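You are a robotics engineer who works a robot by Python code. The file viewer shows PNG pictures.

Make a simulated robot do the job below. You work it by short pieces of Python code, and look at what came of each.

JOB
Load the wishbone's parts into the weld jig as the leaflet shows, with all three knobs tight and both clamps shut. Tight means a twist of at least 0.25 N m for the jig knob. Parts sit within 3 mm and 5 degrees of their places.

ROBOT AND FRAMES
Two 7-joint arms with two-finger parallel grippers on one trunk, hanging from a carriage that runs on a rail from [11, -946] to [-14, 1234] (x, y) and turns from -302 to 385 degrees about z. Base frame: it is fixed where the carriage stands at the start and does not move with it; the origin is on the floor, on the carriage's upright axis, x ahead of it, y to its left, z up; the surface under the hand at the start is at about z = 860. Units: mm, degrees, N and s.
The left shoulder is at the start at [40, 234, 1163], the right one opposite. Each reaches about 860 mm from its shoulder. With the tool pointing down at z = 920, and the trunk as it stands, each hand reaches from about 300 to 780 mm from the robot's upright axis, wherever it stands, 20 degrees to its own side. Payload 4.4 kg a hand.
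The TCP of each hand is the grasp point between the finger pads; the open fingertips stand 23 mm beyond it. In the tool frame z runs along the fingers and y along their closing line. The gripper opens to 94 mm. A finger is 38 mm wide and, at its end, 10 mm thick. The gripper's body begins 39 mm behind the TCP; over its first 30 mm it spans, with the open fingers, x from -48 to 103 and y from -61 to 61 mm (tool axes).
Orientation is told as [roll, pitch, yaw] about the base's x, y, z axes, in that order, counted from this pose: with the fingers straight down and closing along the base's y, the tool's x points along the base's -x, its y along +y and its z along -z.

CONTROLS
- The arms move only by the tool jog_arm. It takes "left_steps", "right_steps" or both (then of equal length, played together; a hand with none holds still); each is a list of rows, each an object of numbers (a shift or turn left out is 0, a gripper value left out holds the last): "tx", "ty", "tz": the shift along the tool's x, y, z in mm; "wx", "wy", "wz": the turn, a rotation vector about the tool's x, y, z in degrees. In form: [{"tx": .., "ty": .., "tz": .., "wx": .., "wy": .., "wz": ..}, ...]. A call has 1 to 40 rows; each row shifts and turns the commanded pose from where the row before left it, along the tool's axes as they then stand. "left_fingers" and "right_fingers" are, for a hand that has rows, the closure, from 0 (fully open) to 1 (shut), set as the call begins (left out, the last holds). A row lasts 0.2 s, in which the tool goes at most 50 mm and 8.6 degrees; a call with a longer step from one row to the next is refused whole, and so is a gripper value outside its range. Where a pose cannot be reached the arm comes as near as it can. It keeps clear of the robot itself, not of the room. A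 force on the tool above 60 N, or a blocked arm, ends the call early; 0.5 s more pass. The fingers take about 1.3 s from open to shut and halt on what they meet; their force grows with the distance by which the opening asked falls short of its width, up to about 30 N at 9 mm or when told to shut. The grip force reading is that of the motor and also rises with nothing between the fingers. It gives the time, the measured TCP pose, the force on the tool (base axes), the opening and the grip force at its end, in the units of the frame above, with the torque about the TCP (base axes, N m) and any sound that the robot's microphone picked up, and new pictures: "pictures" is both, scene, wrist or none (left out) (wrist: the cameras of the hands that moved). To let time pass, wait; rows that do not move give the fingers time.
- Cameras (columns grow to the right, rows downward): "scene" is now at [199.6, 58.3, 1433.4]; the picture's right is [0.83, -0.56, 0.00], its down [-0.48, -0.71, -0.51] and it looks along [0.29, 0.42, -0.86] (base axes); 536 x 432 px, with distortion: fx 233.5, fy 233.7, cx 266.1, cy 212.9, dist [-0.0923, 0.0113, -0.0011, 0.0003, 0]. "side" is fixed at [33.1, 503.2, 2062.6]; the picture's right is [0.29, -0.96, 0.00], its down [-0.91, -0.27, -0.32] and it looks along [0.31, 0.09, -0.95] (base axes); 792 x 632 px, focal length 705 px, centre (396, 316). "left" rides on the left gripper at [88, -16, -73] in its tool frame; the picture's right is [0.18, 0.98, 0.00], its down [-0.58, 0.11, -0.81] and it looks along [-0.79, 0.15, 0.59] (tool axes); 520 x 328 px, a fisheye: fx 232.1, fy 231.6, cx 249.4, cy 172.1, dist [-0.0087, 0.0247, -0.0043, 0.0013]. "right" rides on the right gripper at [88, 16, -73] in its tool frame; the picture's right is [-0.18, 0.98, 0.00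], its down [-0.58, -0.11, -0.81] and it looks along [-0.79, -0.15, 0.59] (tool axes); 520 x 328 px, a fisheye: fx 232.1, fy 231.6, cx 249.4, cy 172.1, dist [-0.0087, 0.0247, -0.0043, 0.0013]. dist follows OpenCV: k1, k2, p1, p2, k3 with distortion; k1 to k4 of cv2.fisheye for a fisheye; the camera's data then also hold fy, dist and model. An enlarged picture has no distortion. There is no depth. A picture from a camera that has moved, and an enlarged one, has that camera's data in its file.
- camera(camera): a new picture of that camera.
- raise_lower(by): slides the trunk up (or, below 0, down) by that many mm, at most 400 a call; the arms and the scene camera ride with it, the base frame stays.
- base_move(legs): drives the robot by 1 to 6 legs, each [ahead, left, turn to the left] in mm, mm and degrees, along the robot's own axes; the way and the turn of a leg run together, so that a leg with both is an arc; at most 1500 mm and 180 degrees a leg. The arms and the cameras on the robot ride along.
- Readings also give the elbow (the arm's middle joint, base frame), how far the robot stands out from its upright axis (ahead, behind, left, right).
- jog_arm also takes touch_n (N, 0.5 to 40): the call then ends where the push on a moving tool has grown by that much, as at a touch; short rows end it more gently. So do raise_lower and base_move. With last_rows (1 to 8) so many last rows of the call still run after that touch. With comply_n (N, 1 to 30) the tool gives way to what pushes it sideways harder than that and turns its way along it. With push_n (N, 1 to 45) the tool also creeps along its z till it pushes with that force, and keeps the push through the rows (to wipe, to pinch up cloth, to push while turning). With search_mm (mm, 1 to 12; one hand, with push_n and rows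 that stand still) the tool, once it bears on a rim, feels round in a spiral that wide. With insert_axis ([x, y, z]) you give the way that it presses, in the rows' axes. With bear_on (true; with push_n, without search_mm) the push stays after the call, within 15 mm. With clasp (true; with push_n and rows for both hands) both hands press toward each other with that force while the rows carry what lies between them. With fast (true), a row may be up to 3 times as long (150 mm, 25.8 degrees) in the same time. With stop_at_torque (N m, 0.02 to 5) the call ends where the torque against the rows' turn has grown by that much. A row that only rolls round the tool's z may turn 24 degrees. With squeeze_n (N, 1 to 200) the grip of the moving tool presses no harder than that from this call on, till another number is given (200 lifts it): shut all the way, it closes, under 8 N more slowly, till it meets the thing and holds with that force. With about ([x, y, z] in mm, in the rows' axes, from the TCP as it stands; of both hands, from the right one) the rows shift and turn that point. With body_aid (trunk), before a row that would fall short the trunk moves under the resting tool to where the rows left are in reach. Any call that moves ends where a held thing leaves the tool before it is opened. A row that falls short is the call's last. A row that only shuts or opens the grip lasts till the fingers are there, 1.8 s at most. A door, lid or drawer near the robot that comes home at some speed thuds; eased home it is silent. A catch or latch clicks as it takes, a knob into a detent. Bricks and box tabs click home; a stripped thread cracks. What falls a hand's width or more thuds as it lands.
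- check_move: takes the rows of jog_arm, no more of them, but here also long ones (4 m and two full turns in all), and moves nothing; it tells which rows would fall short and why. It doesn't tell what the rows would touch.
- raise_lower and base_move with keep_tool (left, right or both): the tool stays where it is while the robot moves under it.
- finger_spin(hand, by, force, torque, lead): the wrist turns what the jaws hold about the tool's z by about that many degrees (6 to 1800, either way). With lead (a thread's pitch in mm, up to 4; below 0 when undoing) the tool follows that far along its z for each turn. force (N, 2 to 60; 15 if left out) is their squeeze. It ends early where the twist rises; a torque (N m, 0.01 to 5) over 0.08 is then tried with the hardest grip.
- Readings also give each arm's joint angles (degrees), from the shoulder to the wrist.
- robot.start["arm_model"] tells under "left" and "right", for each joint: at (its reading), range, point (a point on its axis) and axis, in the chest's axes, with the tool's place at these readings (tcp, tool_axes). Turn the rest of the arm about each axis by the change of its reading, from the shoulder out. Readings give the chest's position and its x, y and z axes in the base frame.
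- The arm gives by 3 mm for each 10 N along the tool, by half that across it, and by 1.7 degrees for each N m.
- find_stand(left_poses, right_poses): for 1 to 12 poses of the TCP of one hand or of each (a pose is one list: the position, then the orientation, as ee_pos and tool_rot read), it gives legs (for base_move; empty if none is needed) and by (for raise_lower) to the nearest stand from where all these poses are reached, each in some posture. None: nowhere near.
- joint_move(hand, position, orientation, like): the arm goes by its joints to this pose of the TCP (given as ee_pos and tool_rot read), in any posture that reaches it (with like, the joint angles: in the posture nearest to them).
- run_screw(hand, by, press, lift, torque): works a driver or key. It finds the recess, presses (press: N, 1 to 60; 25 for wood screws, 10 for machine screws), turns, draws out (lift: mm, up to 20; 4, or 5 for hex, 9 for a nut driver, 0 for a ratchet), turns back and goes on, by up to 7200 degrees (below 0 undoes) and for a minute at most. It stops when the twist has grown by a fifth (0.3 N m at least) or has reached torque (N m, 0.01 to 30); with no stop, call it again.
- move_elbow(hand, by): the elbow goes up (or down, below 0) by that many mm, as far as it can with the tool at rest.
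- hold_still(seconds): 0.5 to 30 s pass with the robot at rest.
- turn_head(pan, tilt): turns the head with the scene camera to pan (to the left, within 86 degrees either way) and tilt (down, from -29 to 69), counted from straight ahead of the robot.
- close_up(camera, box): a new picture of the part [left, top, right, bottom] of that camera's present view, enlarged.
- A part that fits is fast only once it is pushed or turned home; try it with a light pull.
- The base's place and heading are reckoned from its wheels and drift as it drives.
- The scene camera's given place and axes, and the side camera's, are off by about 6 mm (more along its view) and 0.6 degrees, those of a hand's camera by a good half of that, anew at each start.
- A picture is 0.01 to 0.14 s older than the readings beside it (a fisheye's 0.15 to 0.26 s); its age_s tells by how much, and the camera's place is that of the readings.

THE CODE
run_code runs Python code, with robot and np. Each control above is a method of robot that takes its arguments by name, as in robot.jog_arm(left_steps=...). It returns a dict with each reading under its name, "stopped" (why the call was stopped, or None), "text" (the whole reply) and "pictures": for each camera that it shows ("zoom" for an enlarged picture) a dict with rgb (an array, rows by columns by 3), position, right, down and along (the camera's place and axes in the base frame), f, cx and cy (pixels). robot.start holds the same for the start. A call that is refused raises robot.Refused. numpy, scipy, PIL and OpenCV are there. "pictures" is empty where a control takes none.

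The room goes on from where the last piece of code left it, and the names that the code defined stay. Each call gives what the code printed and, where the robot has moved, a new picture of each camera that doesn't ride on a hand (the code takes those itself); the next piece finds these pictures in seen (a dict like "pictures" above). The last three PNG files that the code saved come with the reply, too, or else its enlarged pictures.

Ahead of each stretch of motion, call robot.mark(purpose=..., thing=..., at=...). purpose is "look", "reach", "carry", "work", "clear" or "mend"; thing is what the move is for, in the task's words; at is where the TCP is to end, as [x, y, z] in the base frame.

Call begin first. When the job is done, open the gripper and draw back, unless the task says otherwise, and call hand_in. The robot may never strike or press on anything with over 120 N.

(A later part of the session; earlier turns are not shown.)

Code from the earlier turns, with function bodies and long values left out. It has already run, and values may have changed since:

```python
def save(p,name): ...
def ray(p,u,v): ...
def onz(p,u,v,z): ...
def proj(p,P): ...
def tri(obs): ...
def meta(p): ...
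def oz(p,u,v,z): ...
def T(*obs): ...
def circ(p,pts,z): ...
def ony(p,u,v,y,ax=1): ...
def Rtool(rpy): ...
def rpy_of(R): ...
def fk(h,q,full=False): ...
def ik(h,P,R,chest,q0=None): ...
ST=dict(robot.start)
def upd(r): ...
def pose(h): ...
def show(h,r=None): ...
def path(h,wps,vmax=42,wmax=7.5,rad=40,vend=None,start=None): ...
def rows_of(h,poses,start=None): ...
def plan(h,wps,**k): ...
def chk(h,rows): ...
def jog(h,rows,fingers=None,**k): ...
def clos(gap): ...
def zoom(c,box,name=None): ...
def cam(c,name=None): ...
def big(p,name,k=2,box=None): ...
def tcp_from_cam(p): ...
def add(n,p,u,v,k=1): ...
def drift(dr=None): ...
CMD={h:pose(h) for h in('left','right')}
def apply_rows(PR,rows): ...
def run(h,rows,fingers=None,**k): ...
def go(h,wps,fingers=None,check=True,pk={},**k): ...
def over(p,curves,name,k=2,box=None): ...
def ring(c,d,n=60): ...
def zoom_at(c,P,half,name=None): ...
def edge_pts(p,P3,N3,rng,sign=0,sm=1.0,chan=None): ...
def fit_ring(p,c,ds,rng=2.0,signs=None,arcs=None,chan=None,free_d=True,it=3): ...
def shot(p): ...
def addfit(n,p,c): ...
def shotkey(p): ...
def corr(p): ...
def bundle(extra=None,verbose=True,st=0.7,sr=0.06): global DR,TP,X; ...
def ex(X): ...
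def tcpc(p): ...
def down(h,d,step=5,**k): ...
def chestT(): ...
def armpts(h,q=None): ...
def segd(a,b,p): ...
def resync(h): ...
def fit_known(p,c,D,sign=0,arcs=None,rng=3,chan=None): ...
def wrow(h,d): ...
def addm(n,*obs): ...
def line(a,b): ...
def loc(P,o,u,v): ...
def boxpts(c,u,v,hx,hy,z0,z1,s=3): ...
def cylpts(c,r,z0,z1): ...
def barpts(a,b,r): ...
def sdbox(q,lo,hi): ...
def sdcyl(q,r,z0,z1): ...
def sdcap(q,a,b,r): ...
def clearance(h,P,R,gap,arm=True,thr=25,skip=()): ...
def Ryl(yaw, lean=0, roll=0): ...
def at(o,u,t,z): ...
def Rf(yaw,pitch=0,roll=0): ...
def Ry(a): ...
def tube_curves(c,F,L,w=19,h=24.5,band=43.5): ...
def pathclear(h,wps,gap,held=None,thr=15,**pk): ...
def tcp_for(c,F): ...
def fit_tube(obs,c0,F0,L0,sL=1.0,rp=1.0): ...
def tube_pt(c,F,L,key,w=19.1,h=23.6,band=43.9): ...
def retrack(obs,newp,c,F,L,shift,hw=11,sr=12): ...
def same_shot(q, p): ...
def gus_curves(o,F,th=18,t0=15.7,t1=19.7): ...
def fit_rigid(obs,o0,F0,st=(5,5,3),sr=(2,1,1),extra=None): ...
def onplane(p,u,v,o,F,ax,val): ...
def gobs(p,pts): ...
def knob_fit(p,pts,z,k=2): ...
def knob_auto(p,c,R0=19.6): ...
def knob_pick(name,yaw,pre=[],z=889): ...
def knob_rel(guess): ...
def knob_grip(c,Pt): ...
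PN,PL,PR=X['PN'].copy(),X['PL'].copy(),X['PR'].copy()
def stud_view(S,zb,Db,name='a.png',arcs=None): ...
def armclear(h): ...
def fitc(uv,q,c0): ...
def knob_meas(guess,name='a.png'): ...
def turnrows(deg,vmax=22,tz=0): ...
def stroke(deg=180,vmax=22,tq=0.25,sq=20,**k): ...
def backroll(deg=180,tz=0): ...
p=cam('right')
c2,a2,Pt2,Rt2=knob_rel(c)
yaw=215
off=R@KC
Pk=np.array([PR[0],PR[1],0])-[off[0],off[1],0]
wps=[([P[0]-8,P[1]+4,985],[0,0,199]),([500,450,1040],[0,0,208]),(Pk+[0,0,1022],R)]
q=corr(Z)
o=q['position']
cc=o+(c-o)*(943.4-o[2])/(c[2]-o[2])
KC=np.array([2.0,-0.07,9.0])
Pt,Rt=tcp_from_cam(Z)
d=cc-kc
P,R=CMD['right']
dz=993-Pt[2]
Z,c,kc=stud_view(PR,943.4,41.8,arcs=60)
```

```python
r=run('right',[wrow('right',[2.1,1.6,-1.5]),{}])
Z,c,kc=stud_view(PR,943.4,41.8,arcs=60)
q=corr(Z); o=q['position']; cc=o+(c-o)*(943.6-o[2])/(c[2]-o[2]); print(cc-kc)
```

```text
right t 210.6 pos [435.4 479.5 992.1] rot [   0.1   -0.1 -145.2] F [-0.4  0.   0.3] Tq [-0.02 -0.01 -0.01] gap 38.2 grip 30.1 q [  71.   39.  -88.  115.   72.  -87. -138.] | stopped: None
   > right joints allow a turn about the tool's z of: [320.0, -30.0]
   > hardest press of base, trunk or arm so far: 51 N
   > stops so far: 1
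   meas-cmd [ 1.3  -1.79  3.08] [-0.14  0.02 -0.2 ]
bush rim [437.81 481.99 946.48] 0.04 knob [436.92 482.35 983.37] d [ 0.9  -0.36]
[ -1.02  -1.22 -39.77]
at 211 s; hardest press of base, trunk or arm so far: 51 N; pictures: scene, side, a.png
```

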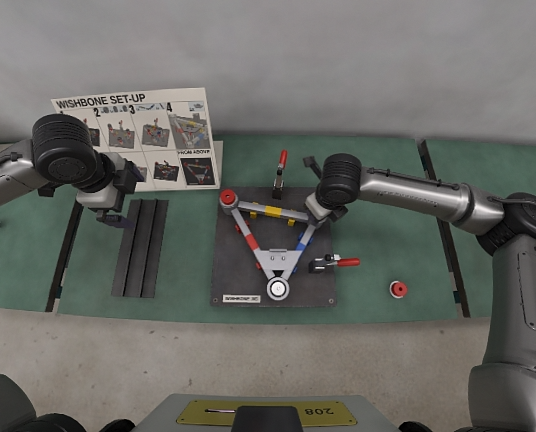

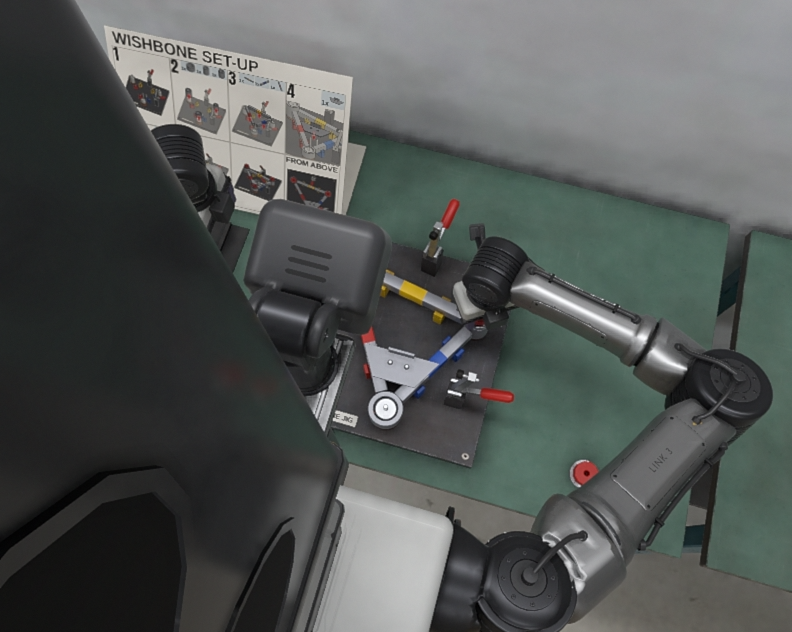

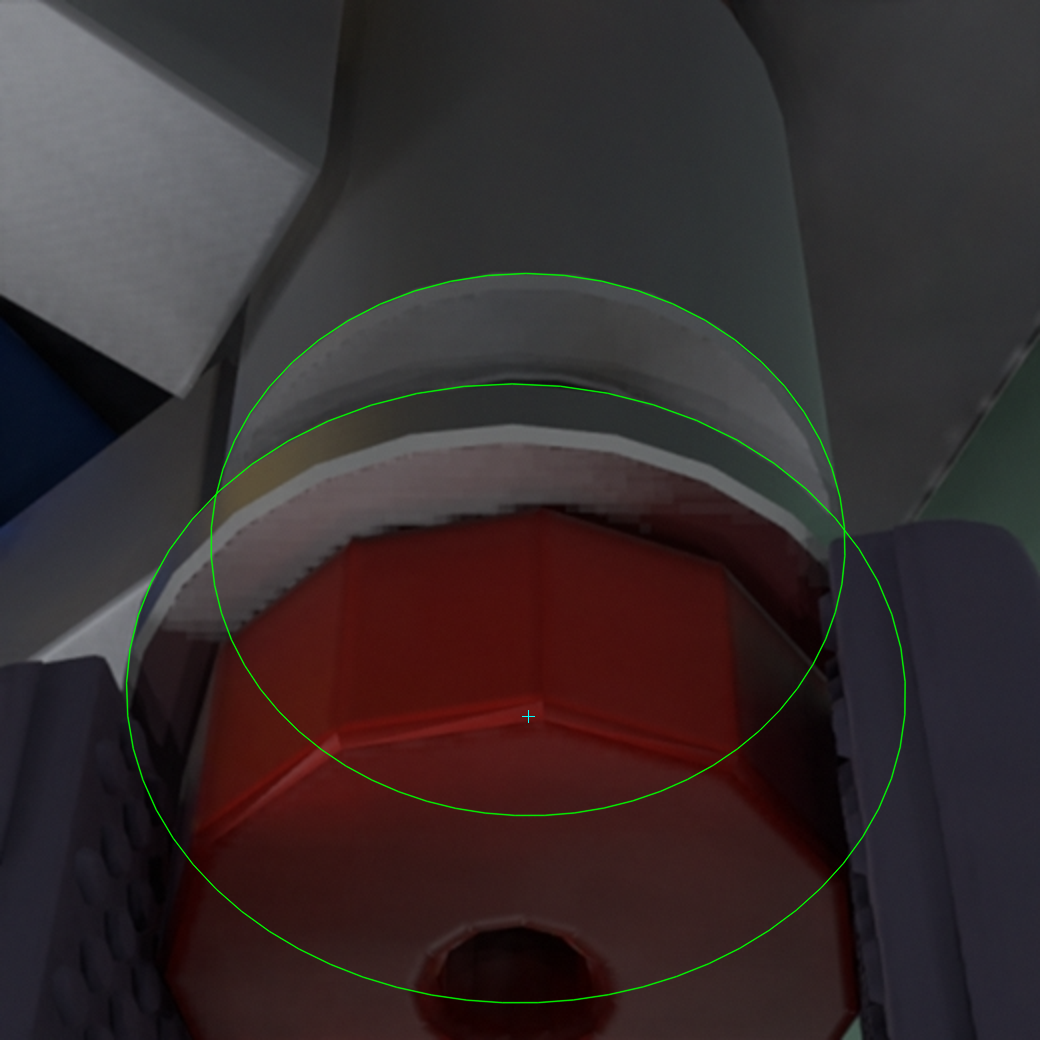

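```python
r=run('right',[wrow('right',[-0.3,-0.6,-2])]+[wrow('right',[0,0,-2])]*8,touch_n=5)
p=cam('right'); Pt,Rt=tcp_from_cam(p); print('knob bottom',Pt+Rt@(KC+[0,0,21.5]))
Z,c,kc=stud_view(PR,943.4,41.8,arcs=50)
```

```text
right t 212.5 pos [434.  479.1 978.3] rot [   0.1   -0.1 -145.2] F [0.7 0.5 0.2] Tq [-0.03 -0.02 -0.04] gap 38.2 grip 30.1 q [  70.   39.  -89.  114.   70.  -86. -138.] | stopped: stopped in row 7 (right hand): the force on the tool changed by as much as was asked; the commanded pose now lies on the row's line, as far along as the tool got
   > right joints allow a turn about the tool's z of: [320.0, -30.0]
   > hardest press of base, trunk or arm so far: 51 N
   > stops so far: 1
   > stopped in row 7 (right hand): the force on the tool changed by as much as was asked; the commanded pose now lies on the row's line, as far along as the tool got
knob bottom [434.69 480.36 949.71]
bush rim [436.72 481.07 948.13] 0.1 knob [434.71 480.37 971.21] d [2.01 0.71]
at 213 s; hardest press of base, trunk or arm so far: 51 N; pictures: scene, side, a.png
```

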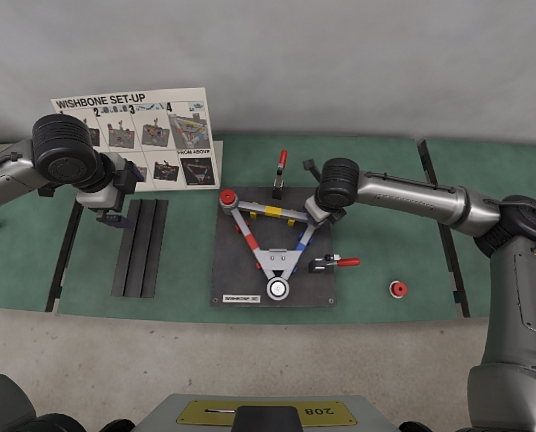

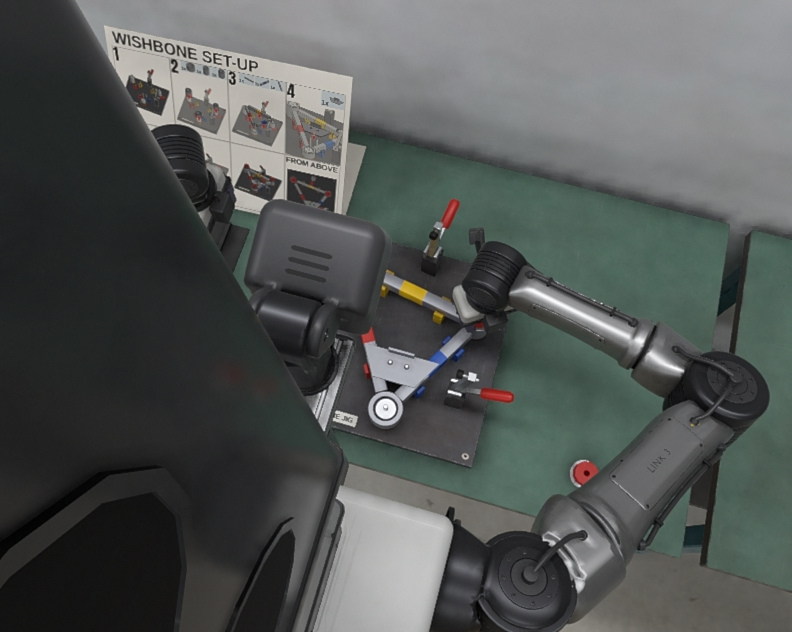

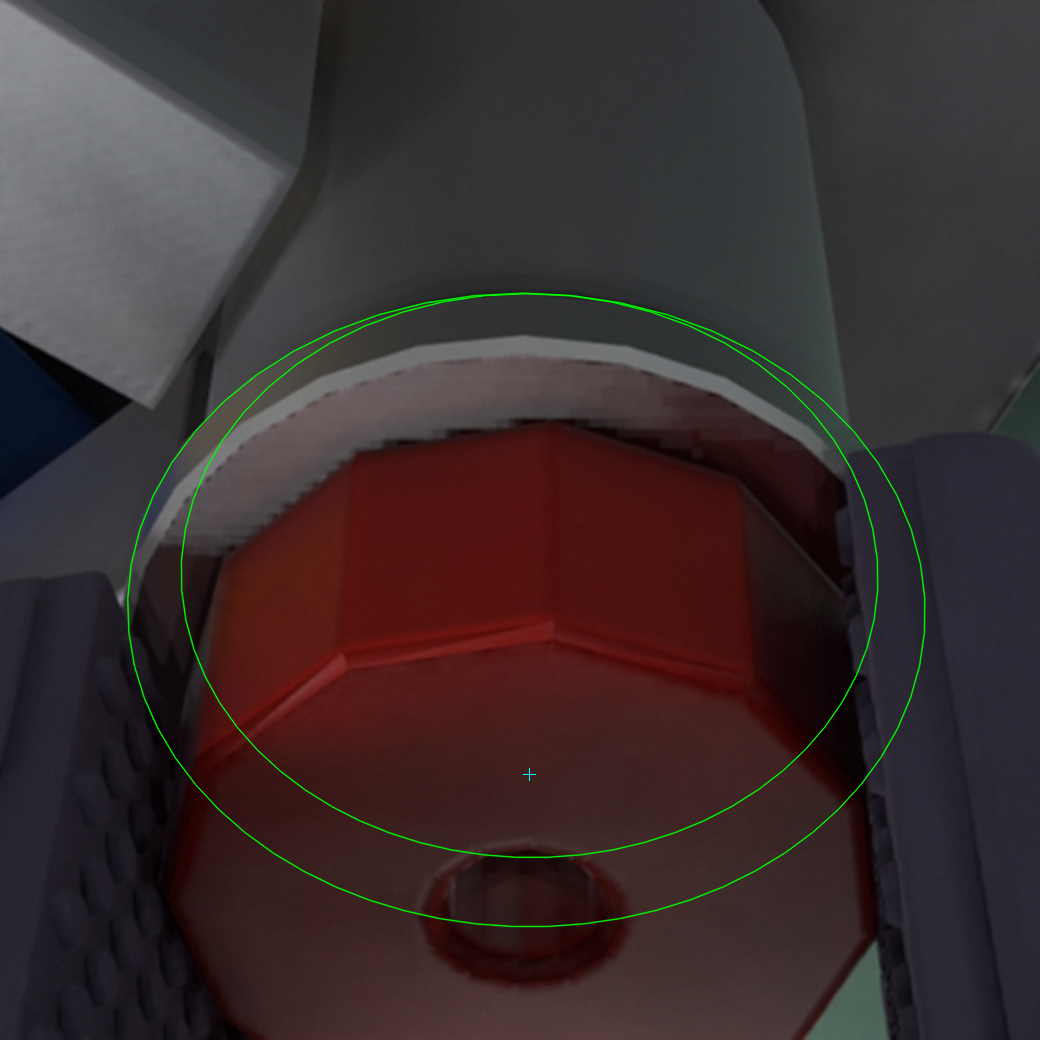

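```python
robot.mark(purpose='work',thing='jig knob',at=[437,481,977])
rows=turnrows(174)
try:
    r=run('right',rows,push_n=6,stop_at_torque=0.25,about=[float(KC[0]),float(KC[1]),0.0])
except robot.Refused as e:
    print('refused',e)
armclear('right')
p=cam('right'); Pt,Rt=tcp_from_cam(p); print(Pt+Rt@KC); c,a,Pt,Rt=knob_rel(Pt+Rt@KC)
```

```text
right t 215.0 pos [438.  481.8 978.7] rot [ 0.  -0.1 41.1] F [-0.3  0.2  2.6] Tq [0.05 0.02 0.03] gap 38.2 grip 30.0 q [  51.   35.  -66.  113.   61. -101.   28.] | stopped: None
   > right joints allow a turn about the tool's z of: [150.0, -210.0]
   > hardest press of base, trunk or arm so far: 51 N
   > stops so far: 1
elbow [299.5, 191.4, 1091.5] []
[436.6  481.71 969.91]
knob [435.01 480.84 970.88] 39.9 26.0 0.14 rel [-3.04 -2.23 -8.03] tool [3.77 0.32 8.02]
at 215 s; hardest press of base, trunk or arm so far: 51 N; pictures: scene, side, a.png
```

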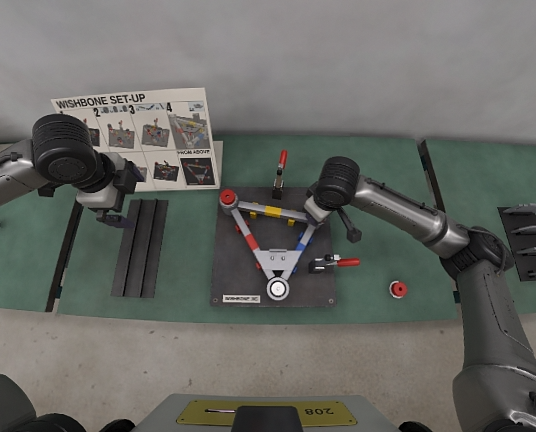

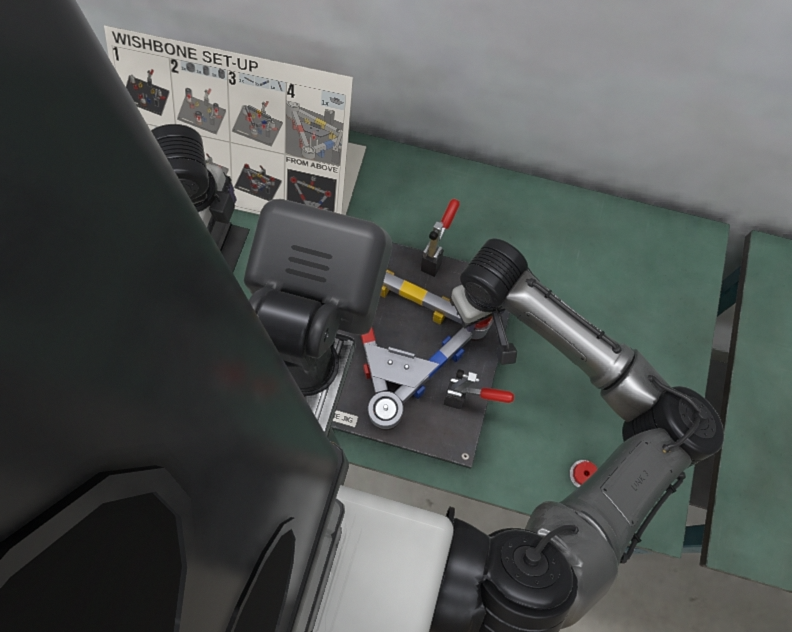

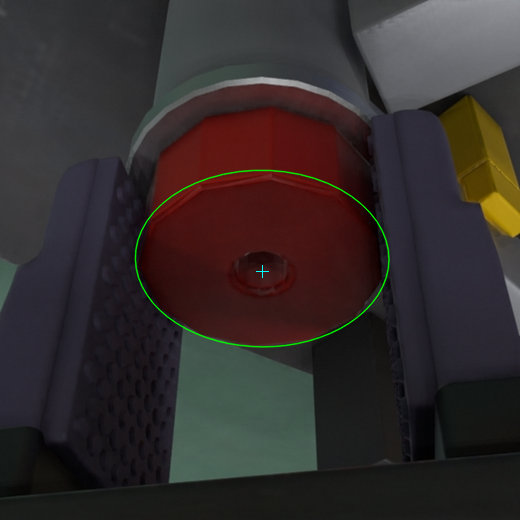

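```python
def backroll2(deg=180,shift=(0,0,0),h='right'):
    run(h,[{}],fingers=clos(49))
    rows=turnrows(-deg); n=len(rows); R=CMD[h][1]; s=np.array(shift,float)
    # put the shift in the first and last rows
    t=R.T@s; rows[0].update(tx=float(t[0]),ty=float(t[1]),tz=float(t[2]))
    if np.linalg.norm(s)>0 and abs(rows[0]['wz'])>8.5:
        ex=rows[0]['wz']+8; rows[0]['wz']=-8.0; rows[-1]['wz']+=ex
    return run(h,rows)
sh=Rt@np.array([2.4,0,0]); sh[2]=0
backroll2(180,sh)
def km(guess,name='a.png',h='right'):
    Z=zoom_at(h,guess,75); Pt,Rt=tcp_from_cam(Z); q=corr(Z); best=None
    for dx in(-2,0,2):
        for dy in(-2,0,2):
            c,D,a,e=knob_auto(Z,np.array(guess,float)+[dx,dy,0]); c,D,a,e=knob_auto(Z,c)
            yaw=rpy_of(Rt)[2]; da=abs((a+15-yaw+15)%30-15)
            sc=e+0.05*abs(D-40.0)+0.02*da
            if best is None or sc<best[0]: best=(sc,c,D,a,e)
    _,c,D,a,e=best
    over(Z,[ring(c,D),c],name,2); print('knob',c,D,a,e,'rel',c-Pt,'yaw',rpy_of(Rt)[2]); return c,a,Pt,Rt
c,a,Pt,Rt=km([436.7,481.7,969.6])
```

```text
right t 215.9 pos [436.9 482.5 977.1] rot [ 0.1 -0.1 41.1] F [ 0.4 -0.8  0.3] Tq [0.02 0.   0.01] gap 49.0 grip 0.1 q [  51.   35.  -66.  113.   61. -101.   28.] | stopped: None
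   > right joints allow a turn about the tool's z of: [150.0, -210.0]
   > hardest press of base, trunk or arm so far: 51 N
   > stops so far: 1
   meas-cmd [-1.1  0.7 -1.6] [0.08 0.07 0.  ]
right t 218.5 pos [436.7 478.8 978.1] rot [  -0.3   -0.1 -138.7] F [-0.2  0.5  0.7] Tq [-0.03 -0.02  0.02] gap 49.0 grip 0.2 q [  68.   39.  -88.  114.   70.  -86. -145.] | stopped: None
   > right joints allow a turn about the tool's z of: [330.0, -30.0]
   > hardest press of base, trunk or arm so far: 51 N
   > stops so far: 1
   meas-cmd [ 0.51 -1.42 -0.6 ] [0.09 0.35 0.2 ]
knob [435.86 481.15 969.6 ] 40.3 27.4 0.17 rel [-0.2   1.09 -8.21] yaw -138.73674041131864
at 219 s; hardest press of base, trunk or arm so far: 51 N; pictures: scene, side, a.png
```

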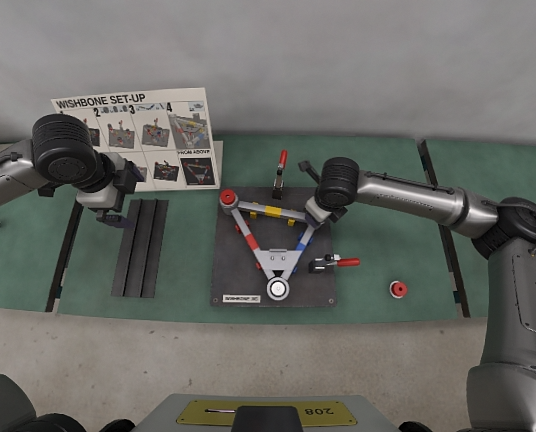

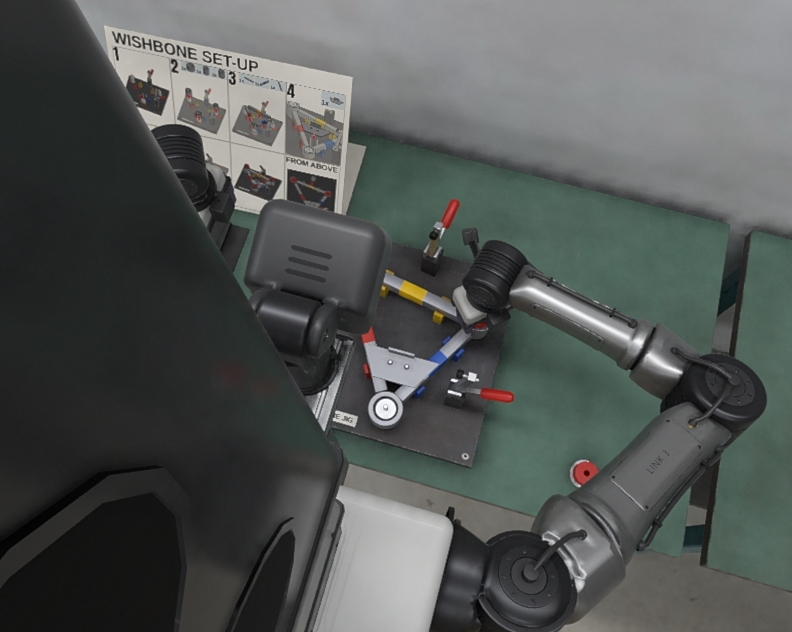

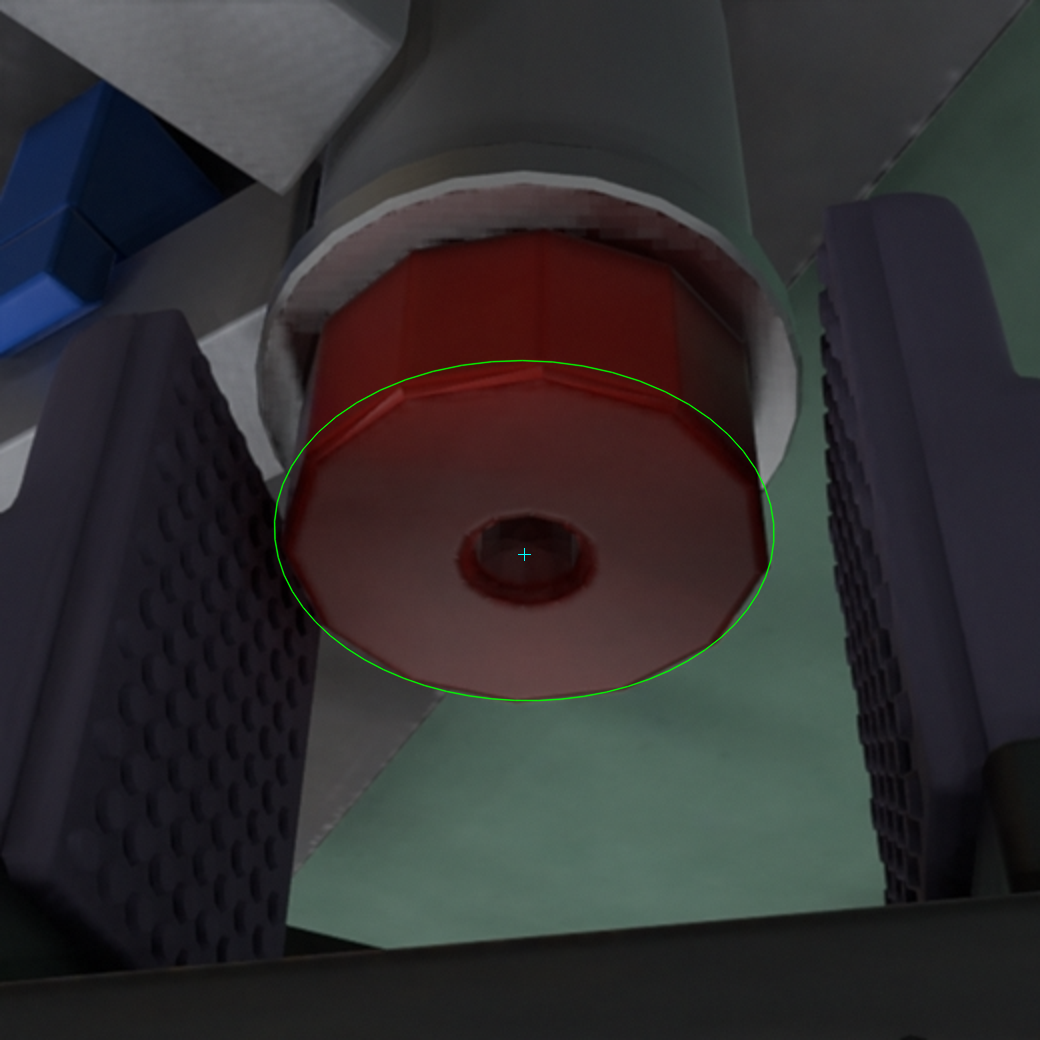

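```python
def brief(h='right'):
    print(' ',h,'t',ST['t'],'pos',ST[h+'_ee_pos'],'yaw',ST[h+'_tool_rot'][2],'F',ST[h+'_contact_force'],'Tq',ST[h+'_torque'],'gap',ST[h+'_finger_gap'],'J7',ST[h+'_joint angles'][6],'elb',ST[h+'_elbow'][2],'|',ST['stopped'],[l for l in ST['text'].split('\n') if any(w in l for w in('sound','click','crack','thud','micro'))])
import io,contextlib
def quiet(f,*a,**k):
    with contextlib.redirect_stdout(io.StringIO()): return f(*a,**k)
def grip(h='right',sq=20):
    quiet(run,h,[{}],fingers=1.0,squeeze_n=sq); g=ST[h+'_finger_gap']
    assert 37<g<40.2, g
def turn(h,deg,vmax=22,tq=0.25,push=None):
    r=quiet(run,h,turnrows(deg,vmax,tz=0 if push else deg/360*1.0),stop_at_torque=tq,**({'push_n':push} if push else {})); brief(h); return r
def back(h,deg,shift=(0,0,0)):
    r=quiet(backroll2,deg,shift,h); brief(h); return r
grip(); r=turn('right',180,push=5)
back('right',180,(0,0,0.6)); c,a,Pt,Rt=km([436.3,481.4,969.1],'b.png')
grip(); r=turn('right',180)
back('right',180); c,a,Pt,Rt=km([436.3,481.4,968.6])
```

```text
right t 222.4 pos [436.3, 481.2, 976.1] yaw 41.3 F [-1.2, 2.3, 2.9] Tq [-0.06, -0.25, 0.03] gap 38.4 J7 27.1 elb 1083.7 | None []
  right t 225.7 pos [435.6, 479.8, 976.0] yaw -138.6 F [-0.4, -0.3, 0.1] Tq [-0.03, 0.01, -0.01] gap 49.4 J7 -145.9 elb 1164.4 | None []
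knob [437.66 482.41 969.1 ] 40.31 28.3 0.14 rel [ 0.5   1.04 -6.85] yaw -138.57883133974084
  right t 229.4 pos [436.8, 481.4, 976.1] yaw 40.8 F [1.2, 3.9, 0.4] Tq [-0.05, -0.18, 0.05] gap 38.3 J7 27.6 elb 1081.9 | None []
  right t 233.2 pos [436.7, 479.3, 975.6] yaw -138.7 F [0.5, 0.0, -0.7] Tq [-0.02, 0.0, 0.02] gap 49.2 J7 -145.6 elb 1166.0 | None []
knob [435.94 483.67 968.6 ] 39.19 29.2 0.1 rel [ 0.94  2.19 -5.95] yaw -138.64191141703964
at 233 s; hardest press of base, trunk or arm so far: 51 N; pictures: scene, side, b.png, a.png
```

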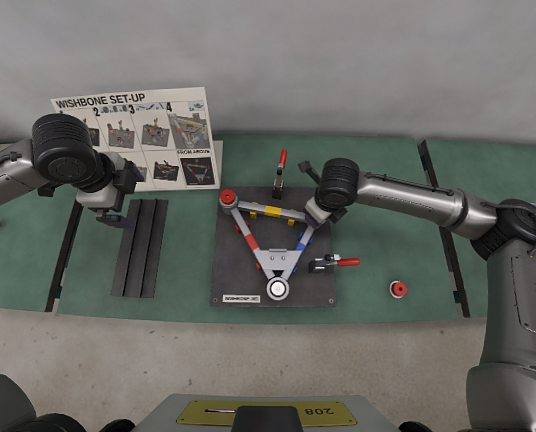

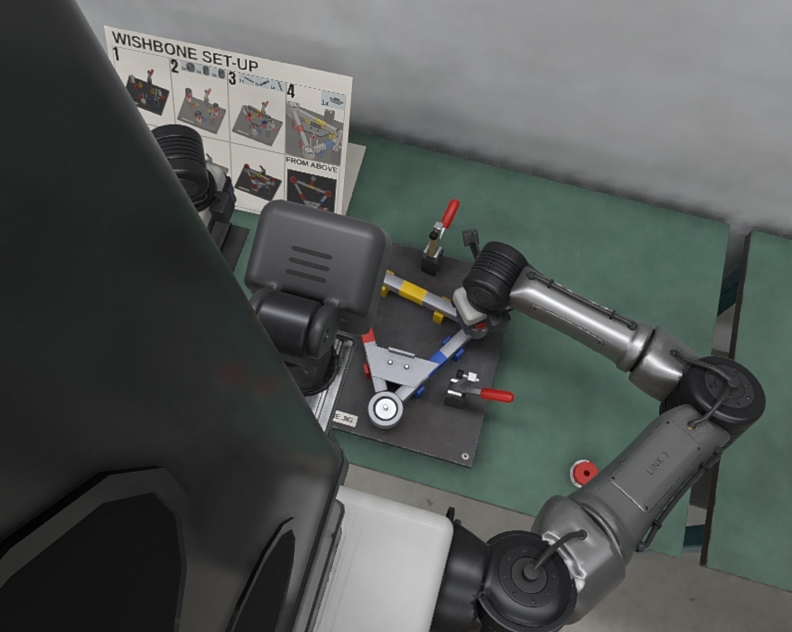

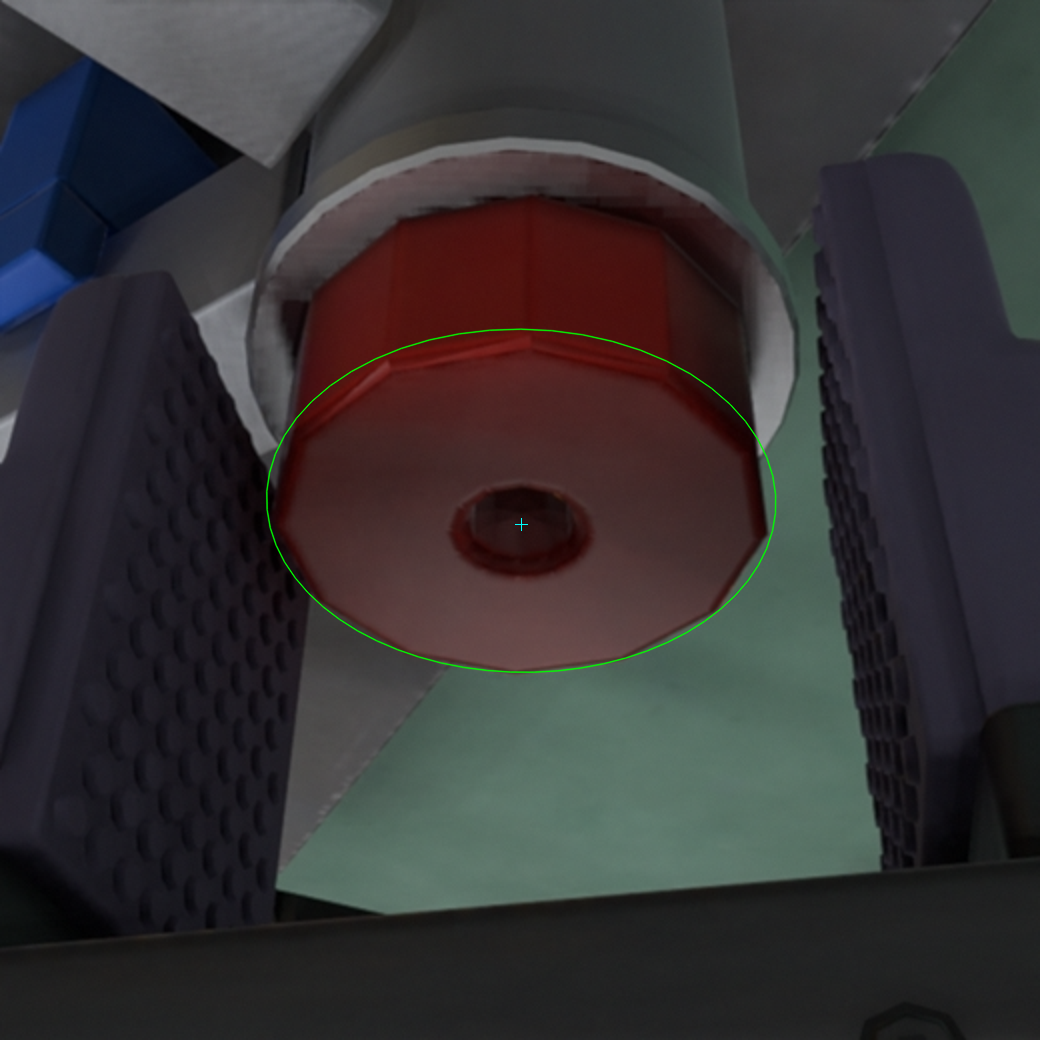

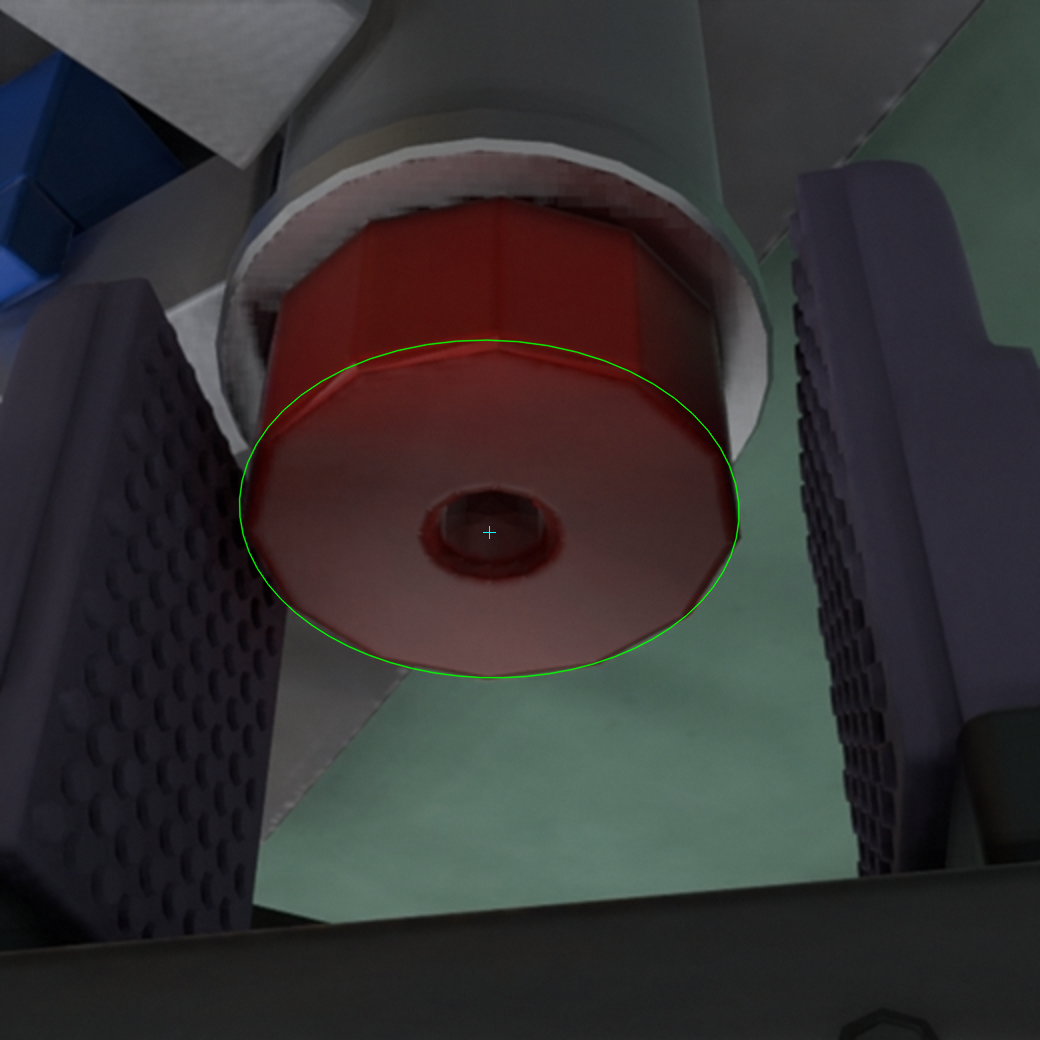

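```python
ZA=zoom_at('left',[436.5,481.5,955],45); big(ZA,'b.png')
grip(); r=turn('right',180)
back('right',180,(0.3,0.8,0.8)); c,a,Pt,Rt=km([436.3,481.4,968.1])
ZB=zoom_at('left',[436.5,481.5,955],45); big(ZB,'c.png')
```

```text
right t 236.8 pos [436.8, 482.0, 975.7] yaw 40.8 F [-0.2, 3.1, -0.2] Tq [-0.03, -0.01, 0.05] gap 38.2 J7 27.5 elb 1081.8 | None []
  right t 240.3 pos [437.3, 480.3, 974.4] yaw -139.0 F [-0.7, 0.1, 0.0] Tq [-0.02, 0.0, 0.03] gap 49.5 J7 -145.6 elb 1163.6 | None []
knob [437.48 483.43 968.1 ] 39.53 27.2 0.11 rel [ 1.12  1.31 -5.38] yaw -139.03873431167295
at 240 s; hardest press of base, trunk or arm so far: 51 N; pictures: scene, side, b.png, a.png, c.png
```

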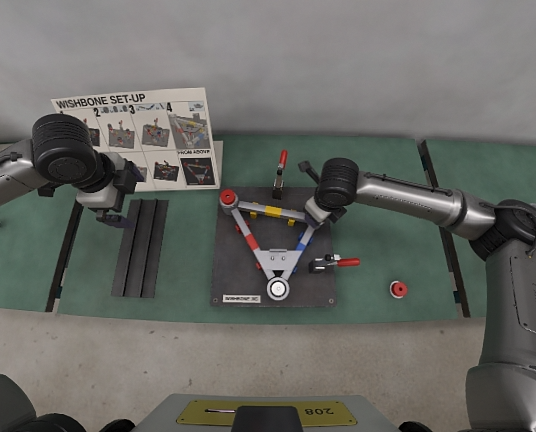

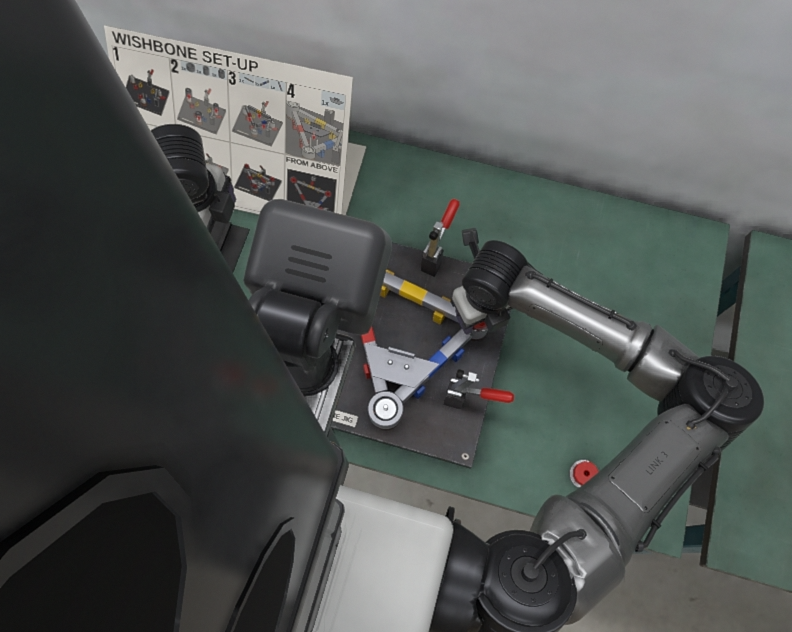

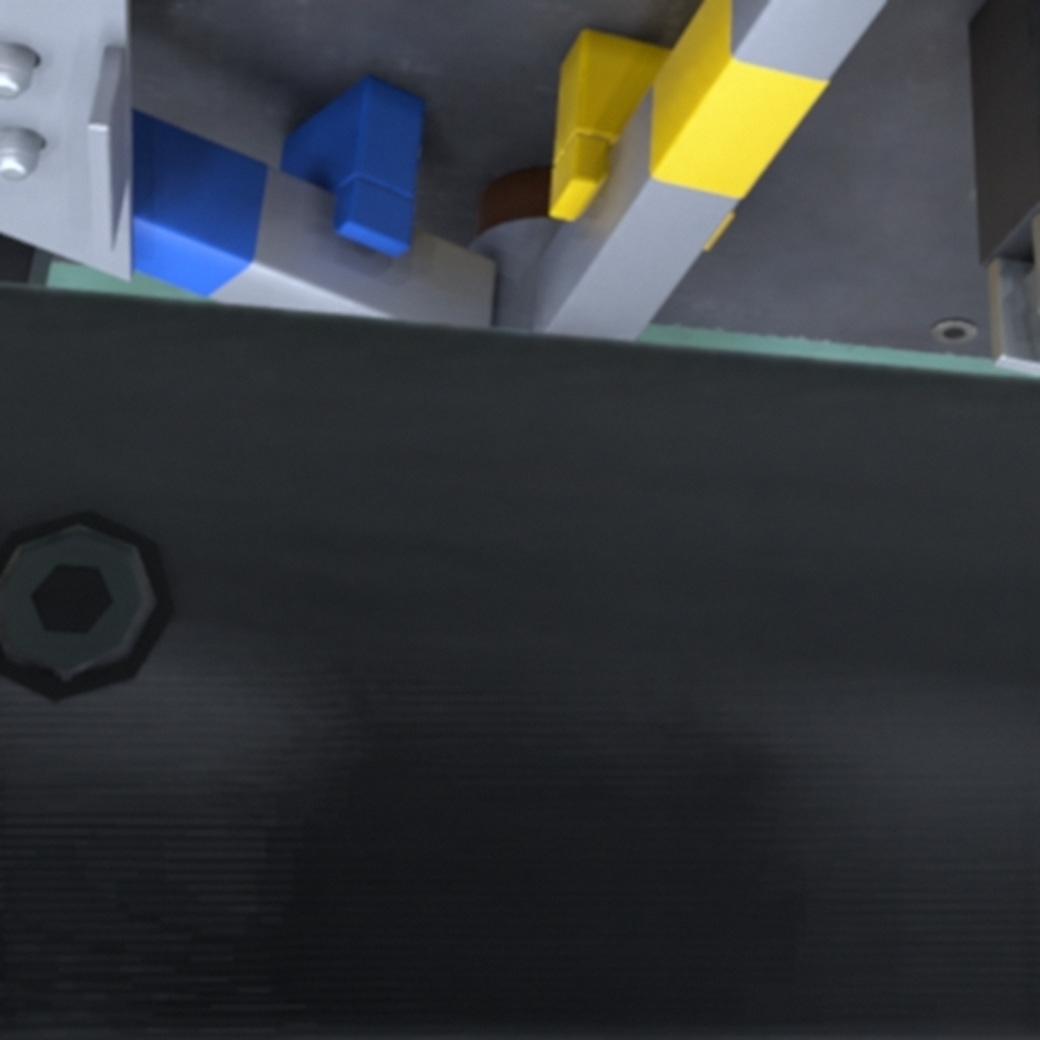

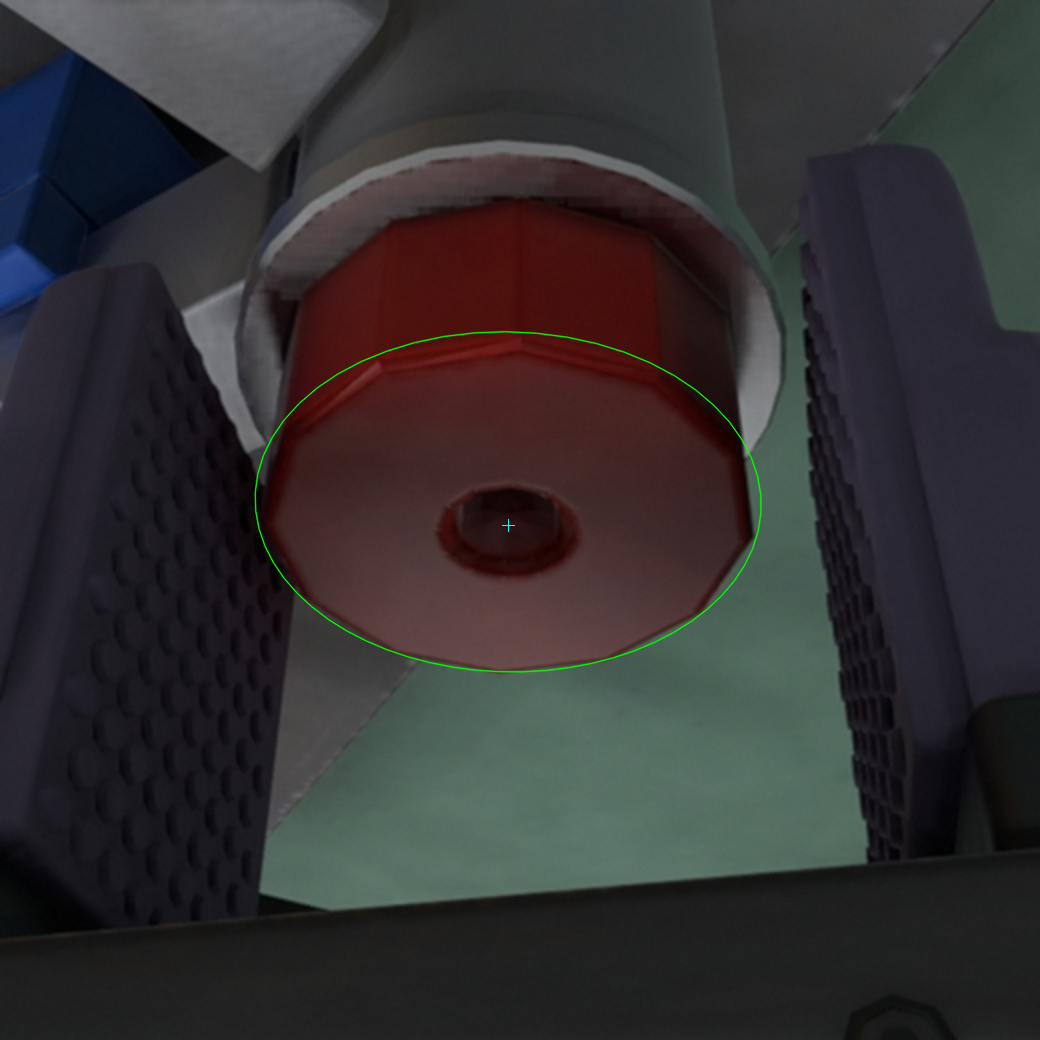

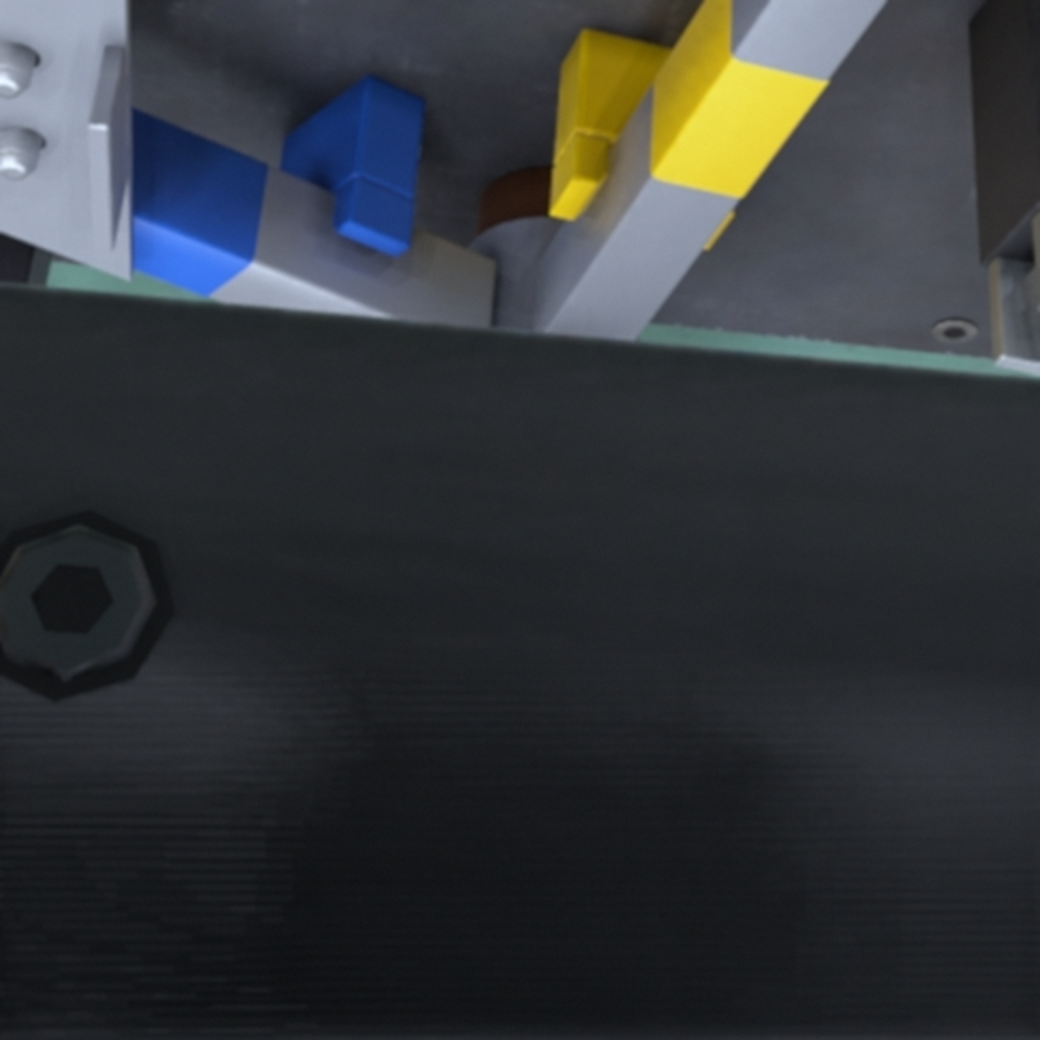

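```python
ZS=[zoom_at('right',[436.5,481.5,950],60)]
grip(); r=turn('right',180,push=3)
if not r['stopped']:
    back('right',180,(0.3,0.3,1.2)); c,a,Pt,Rt=km([436.3,481.4,966.8],'b.png'); ZS.append(zoom_at('right',[436.5,481.5,950],60))
    print(c-Pt)
```

```text
right t 244.0 pos [436.6, 480.6, 974.2] yaw 41.1 F [-3.5, 0.5, 1.1] Tq [-0.06, -0.12, 0.03] gap 38.2 J7 26.5 elb 1075.0 | None []
  right t 247.7 pos [435.8, 481.6, 973.2] yaw -138.7 F [-0.1, -0.4, -0.1] Tq [-0.02, 0.04, 0.0] gap 49.2 J7 -145.6 elb 1167.9 | None []
knob [437.17 482.02 966.8 ] 40.33 29.2 0.16 rel [ 0.17  0.27 -6.73] yaw -138.65643782913043
[ 0.17  0.27 -6.73]
at 248 s; hardest press of base, trunk or arm so far: 51 N; pictures: scene, side, b.png
```

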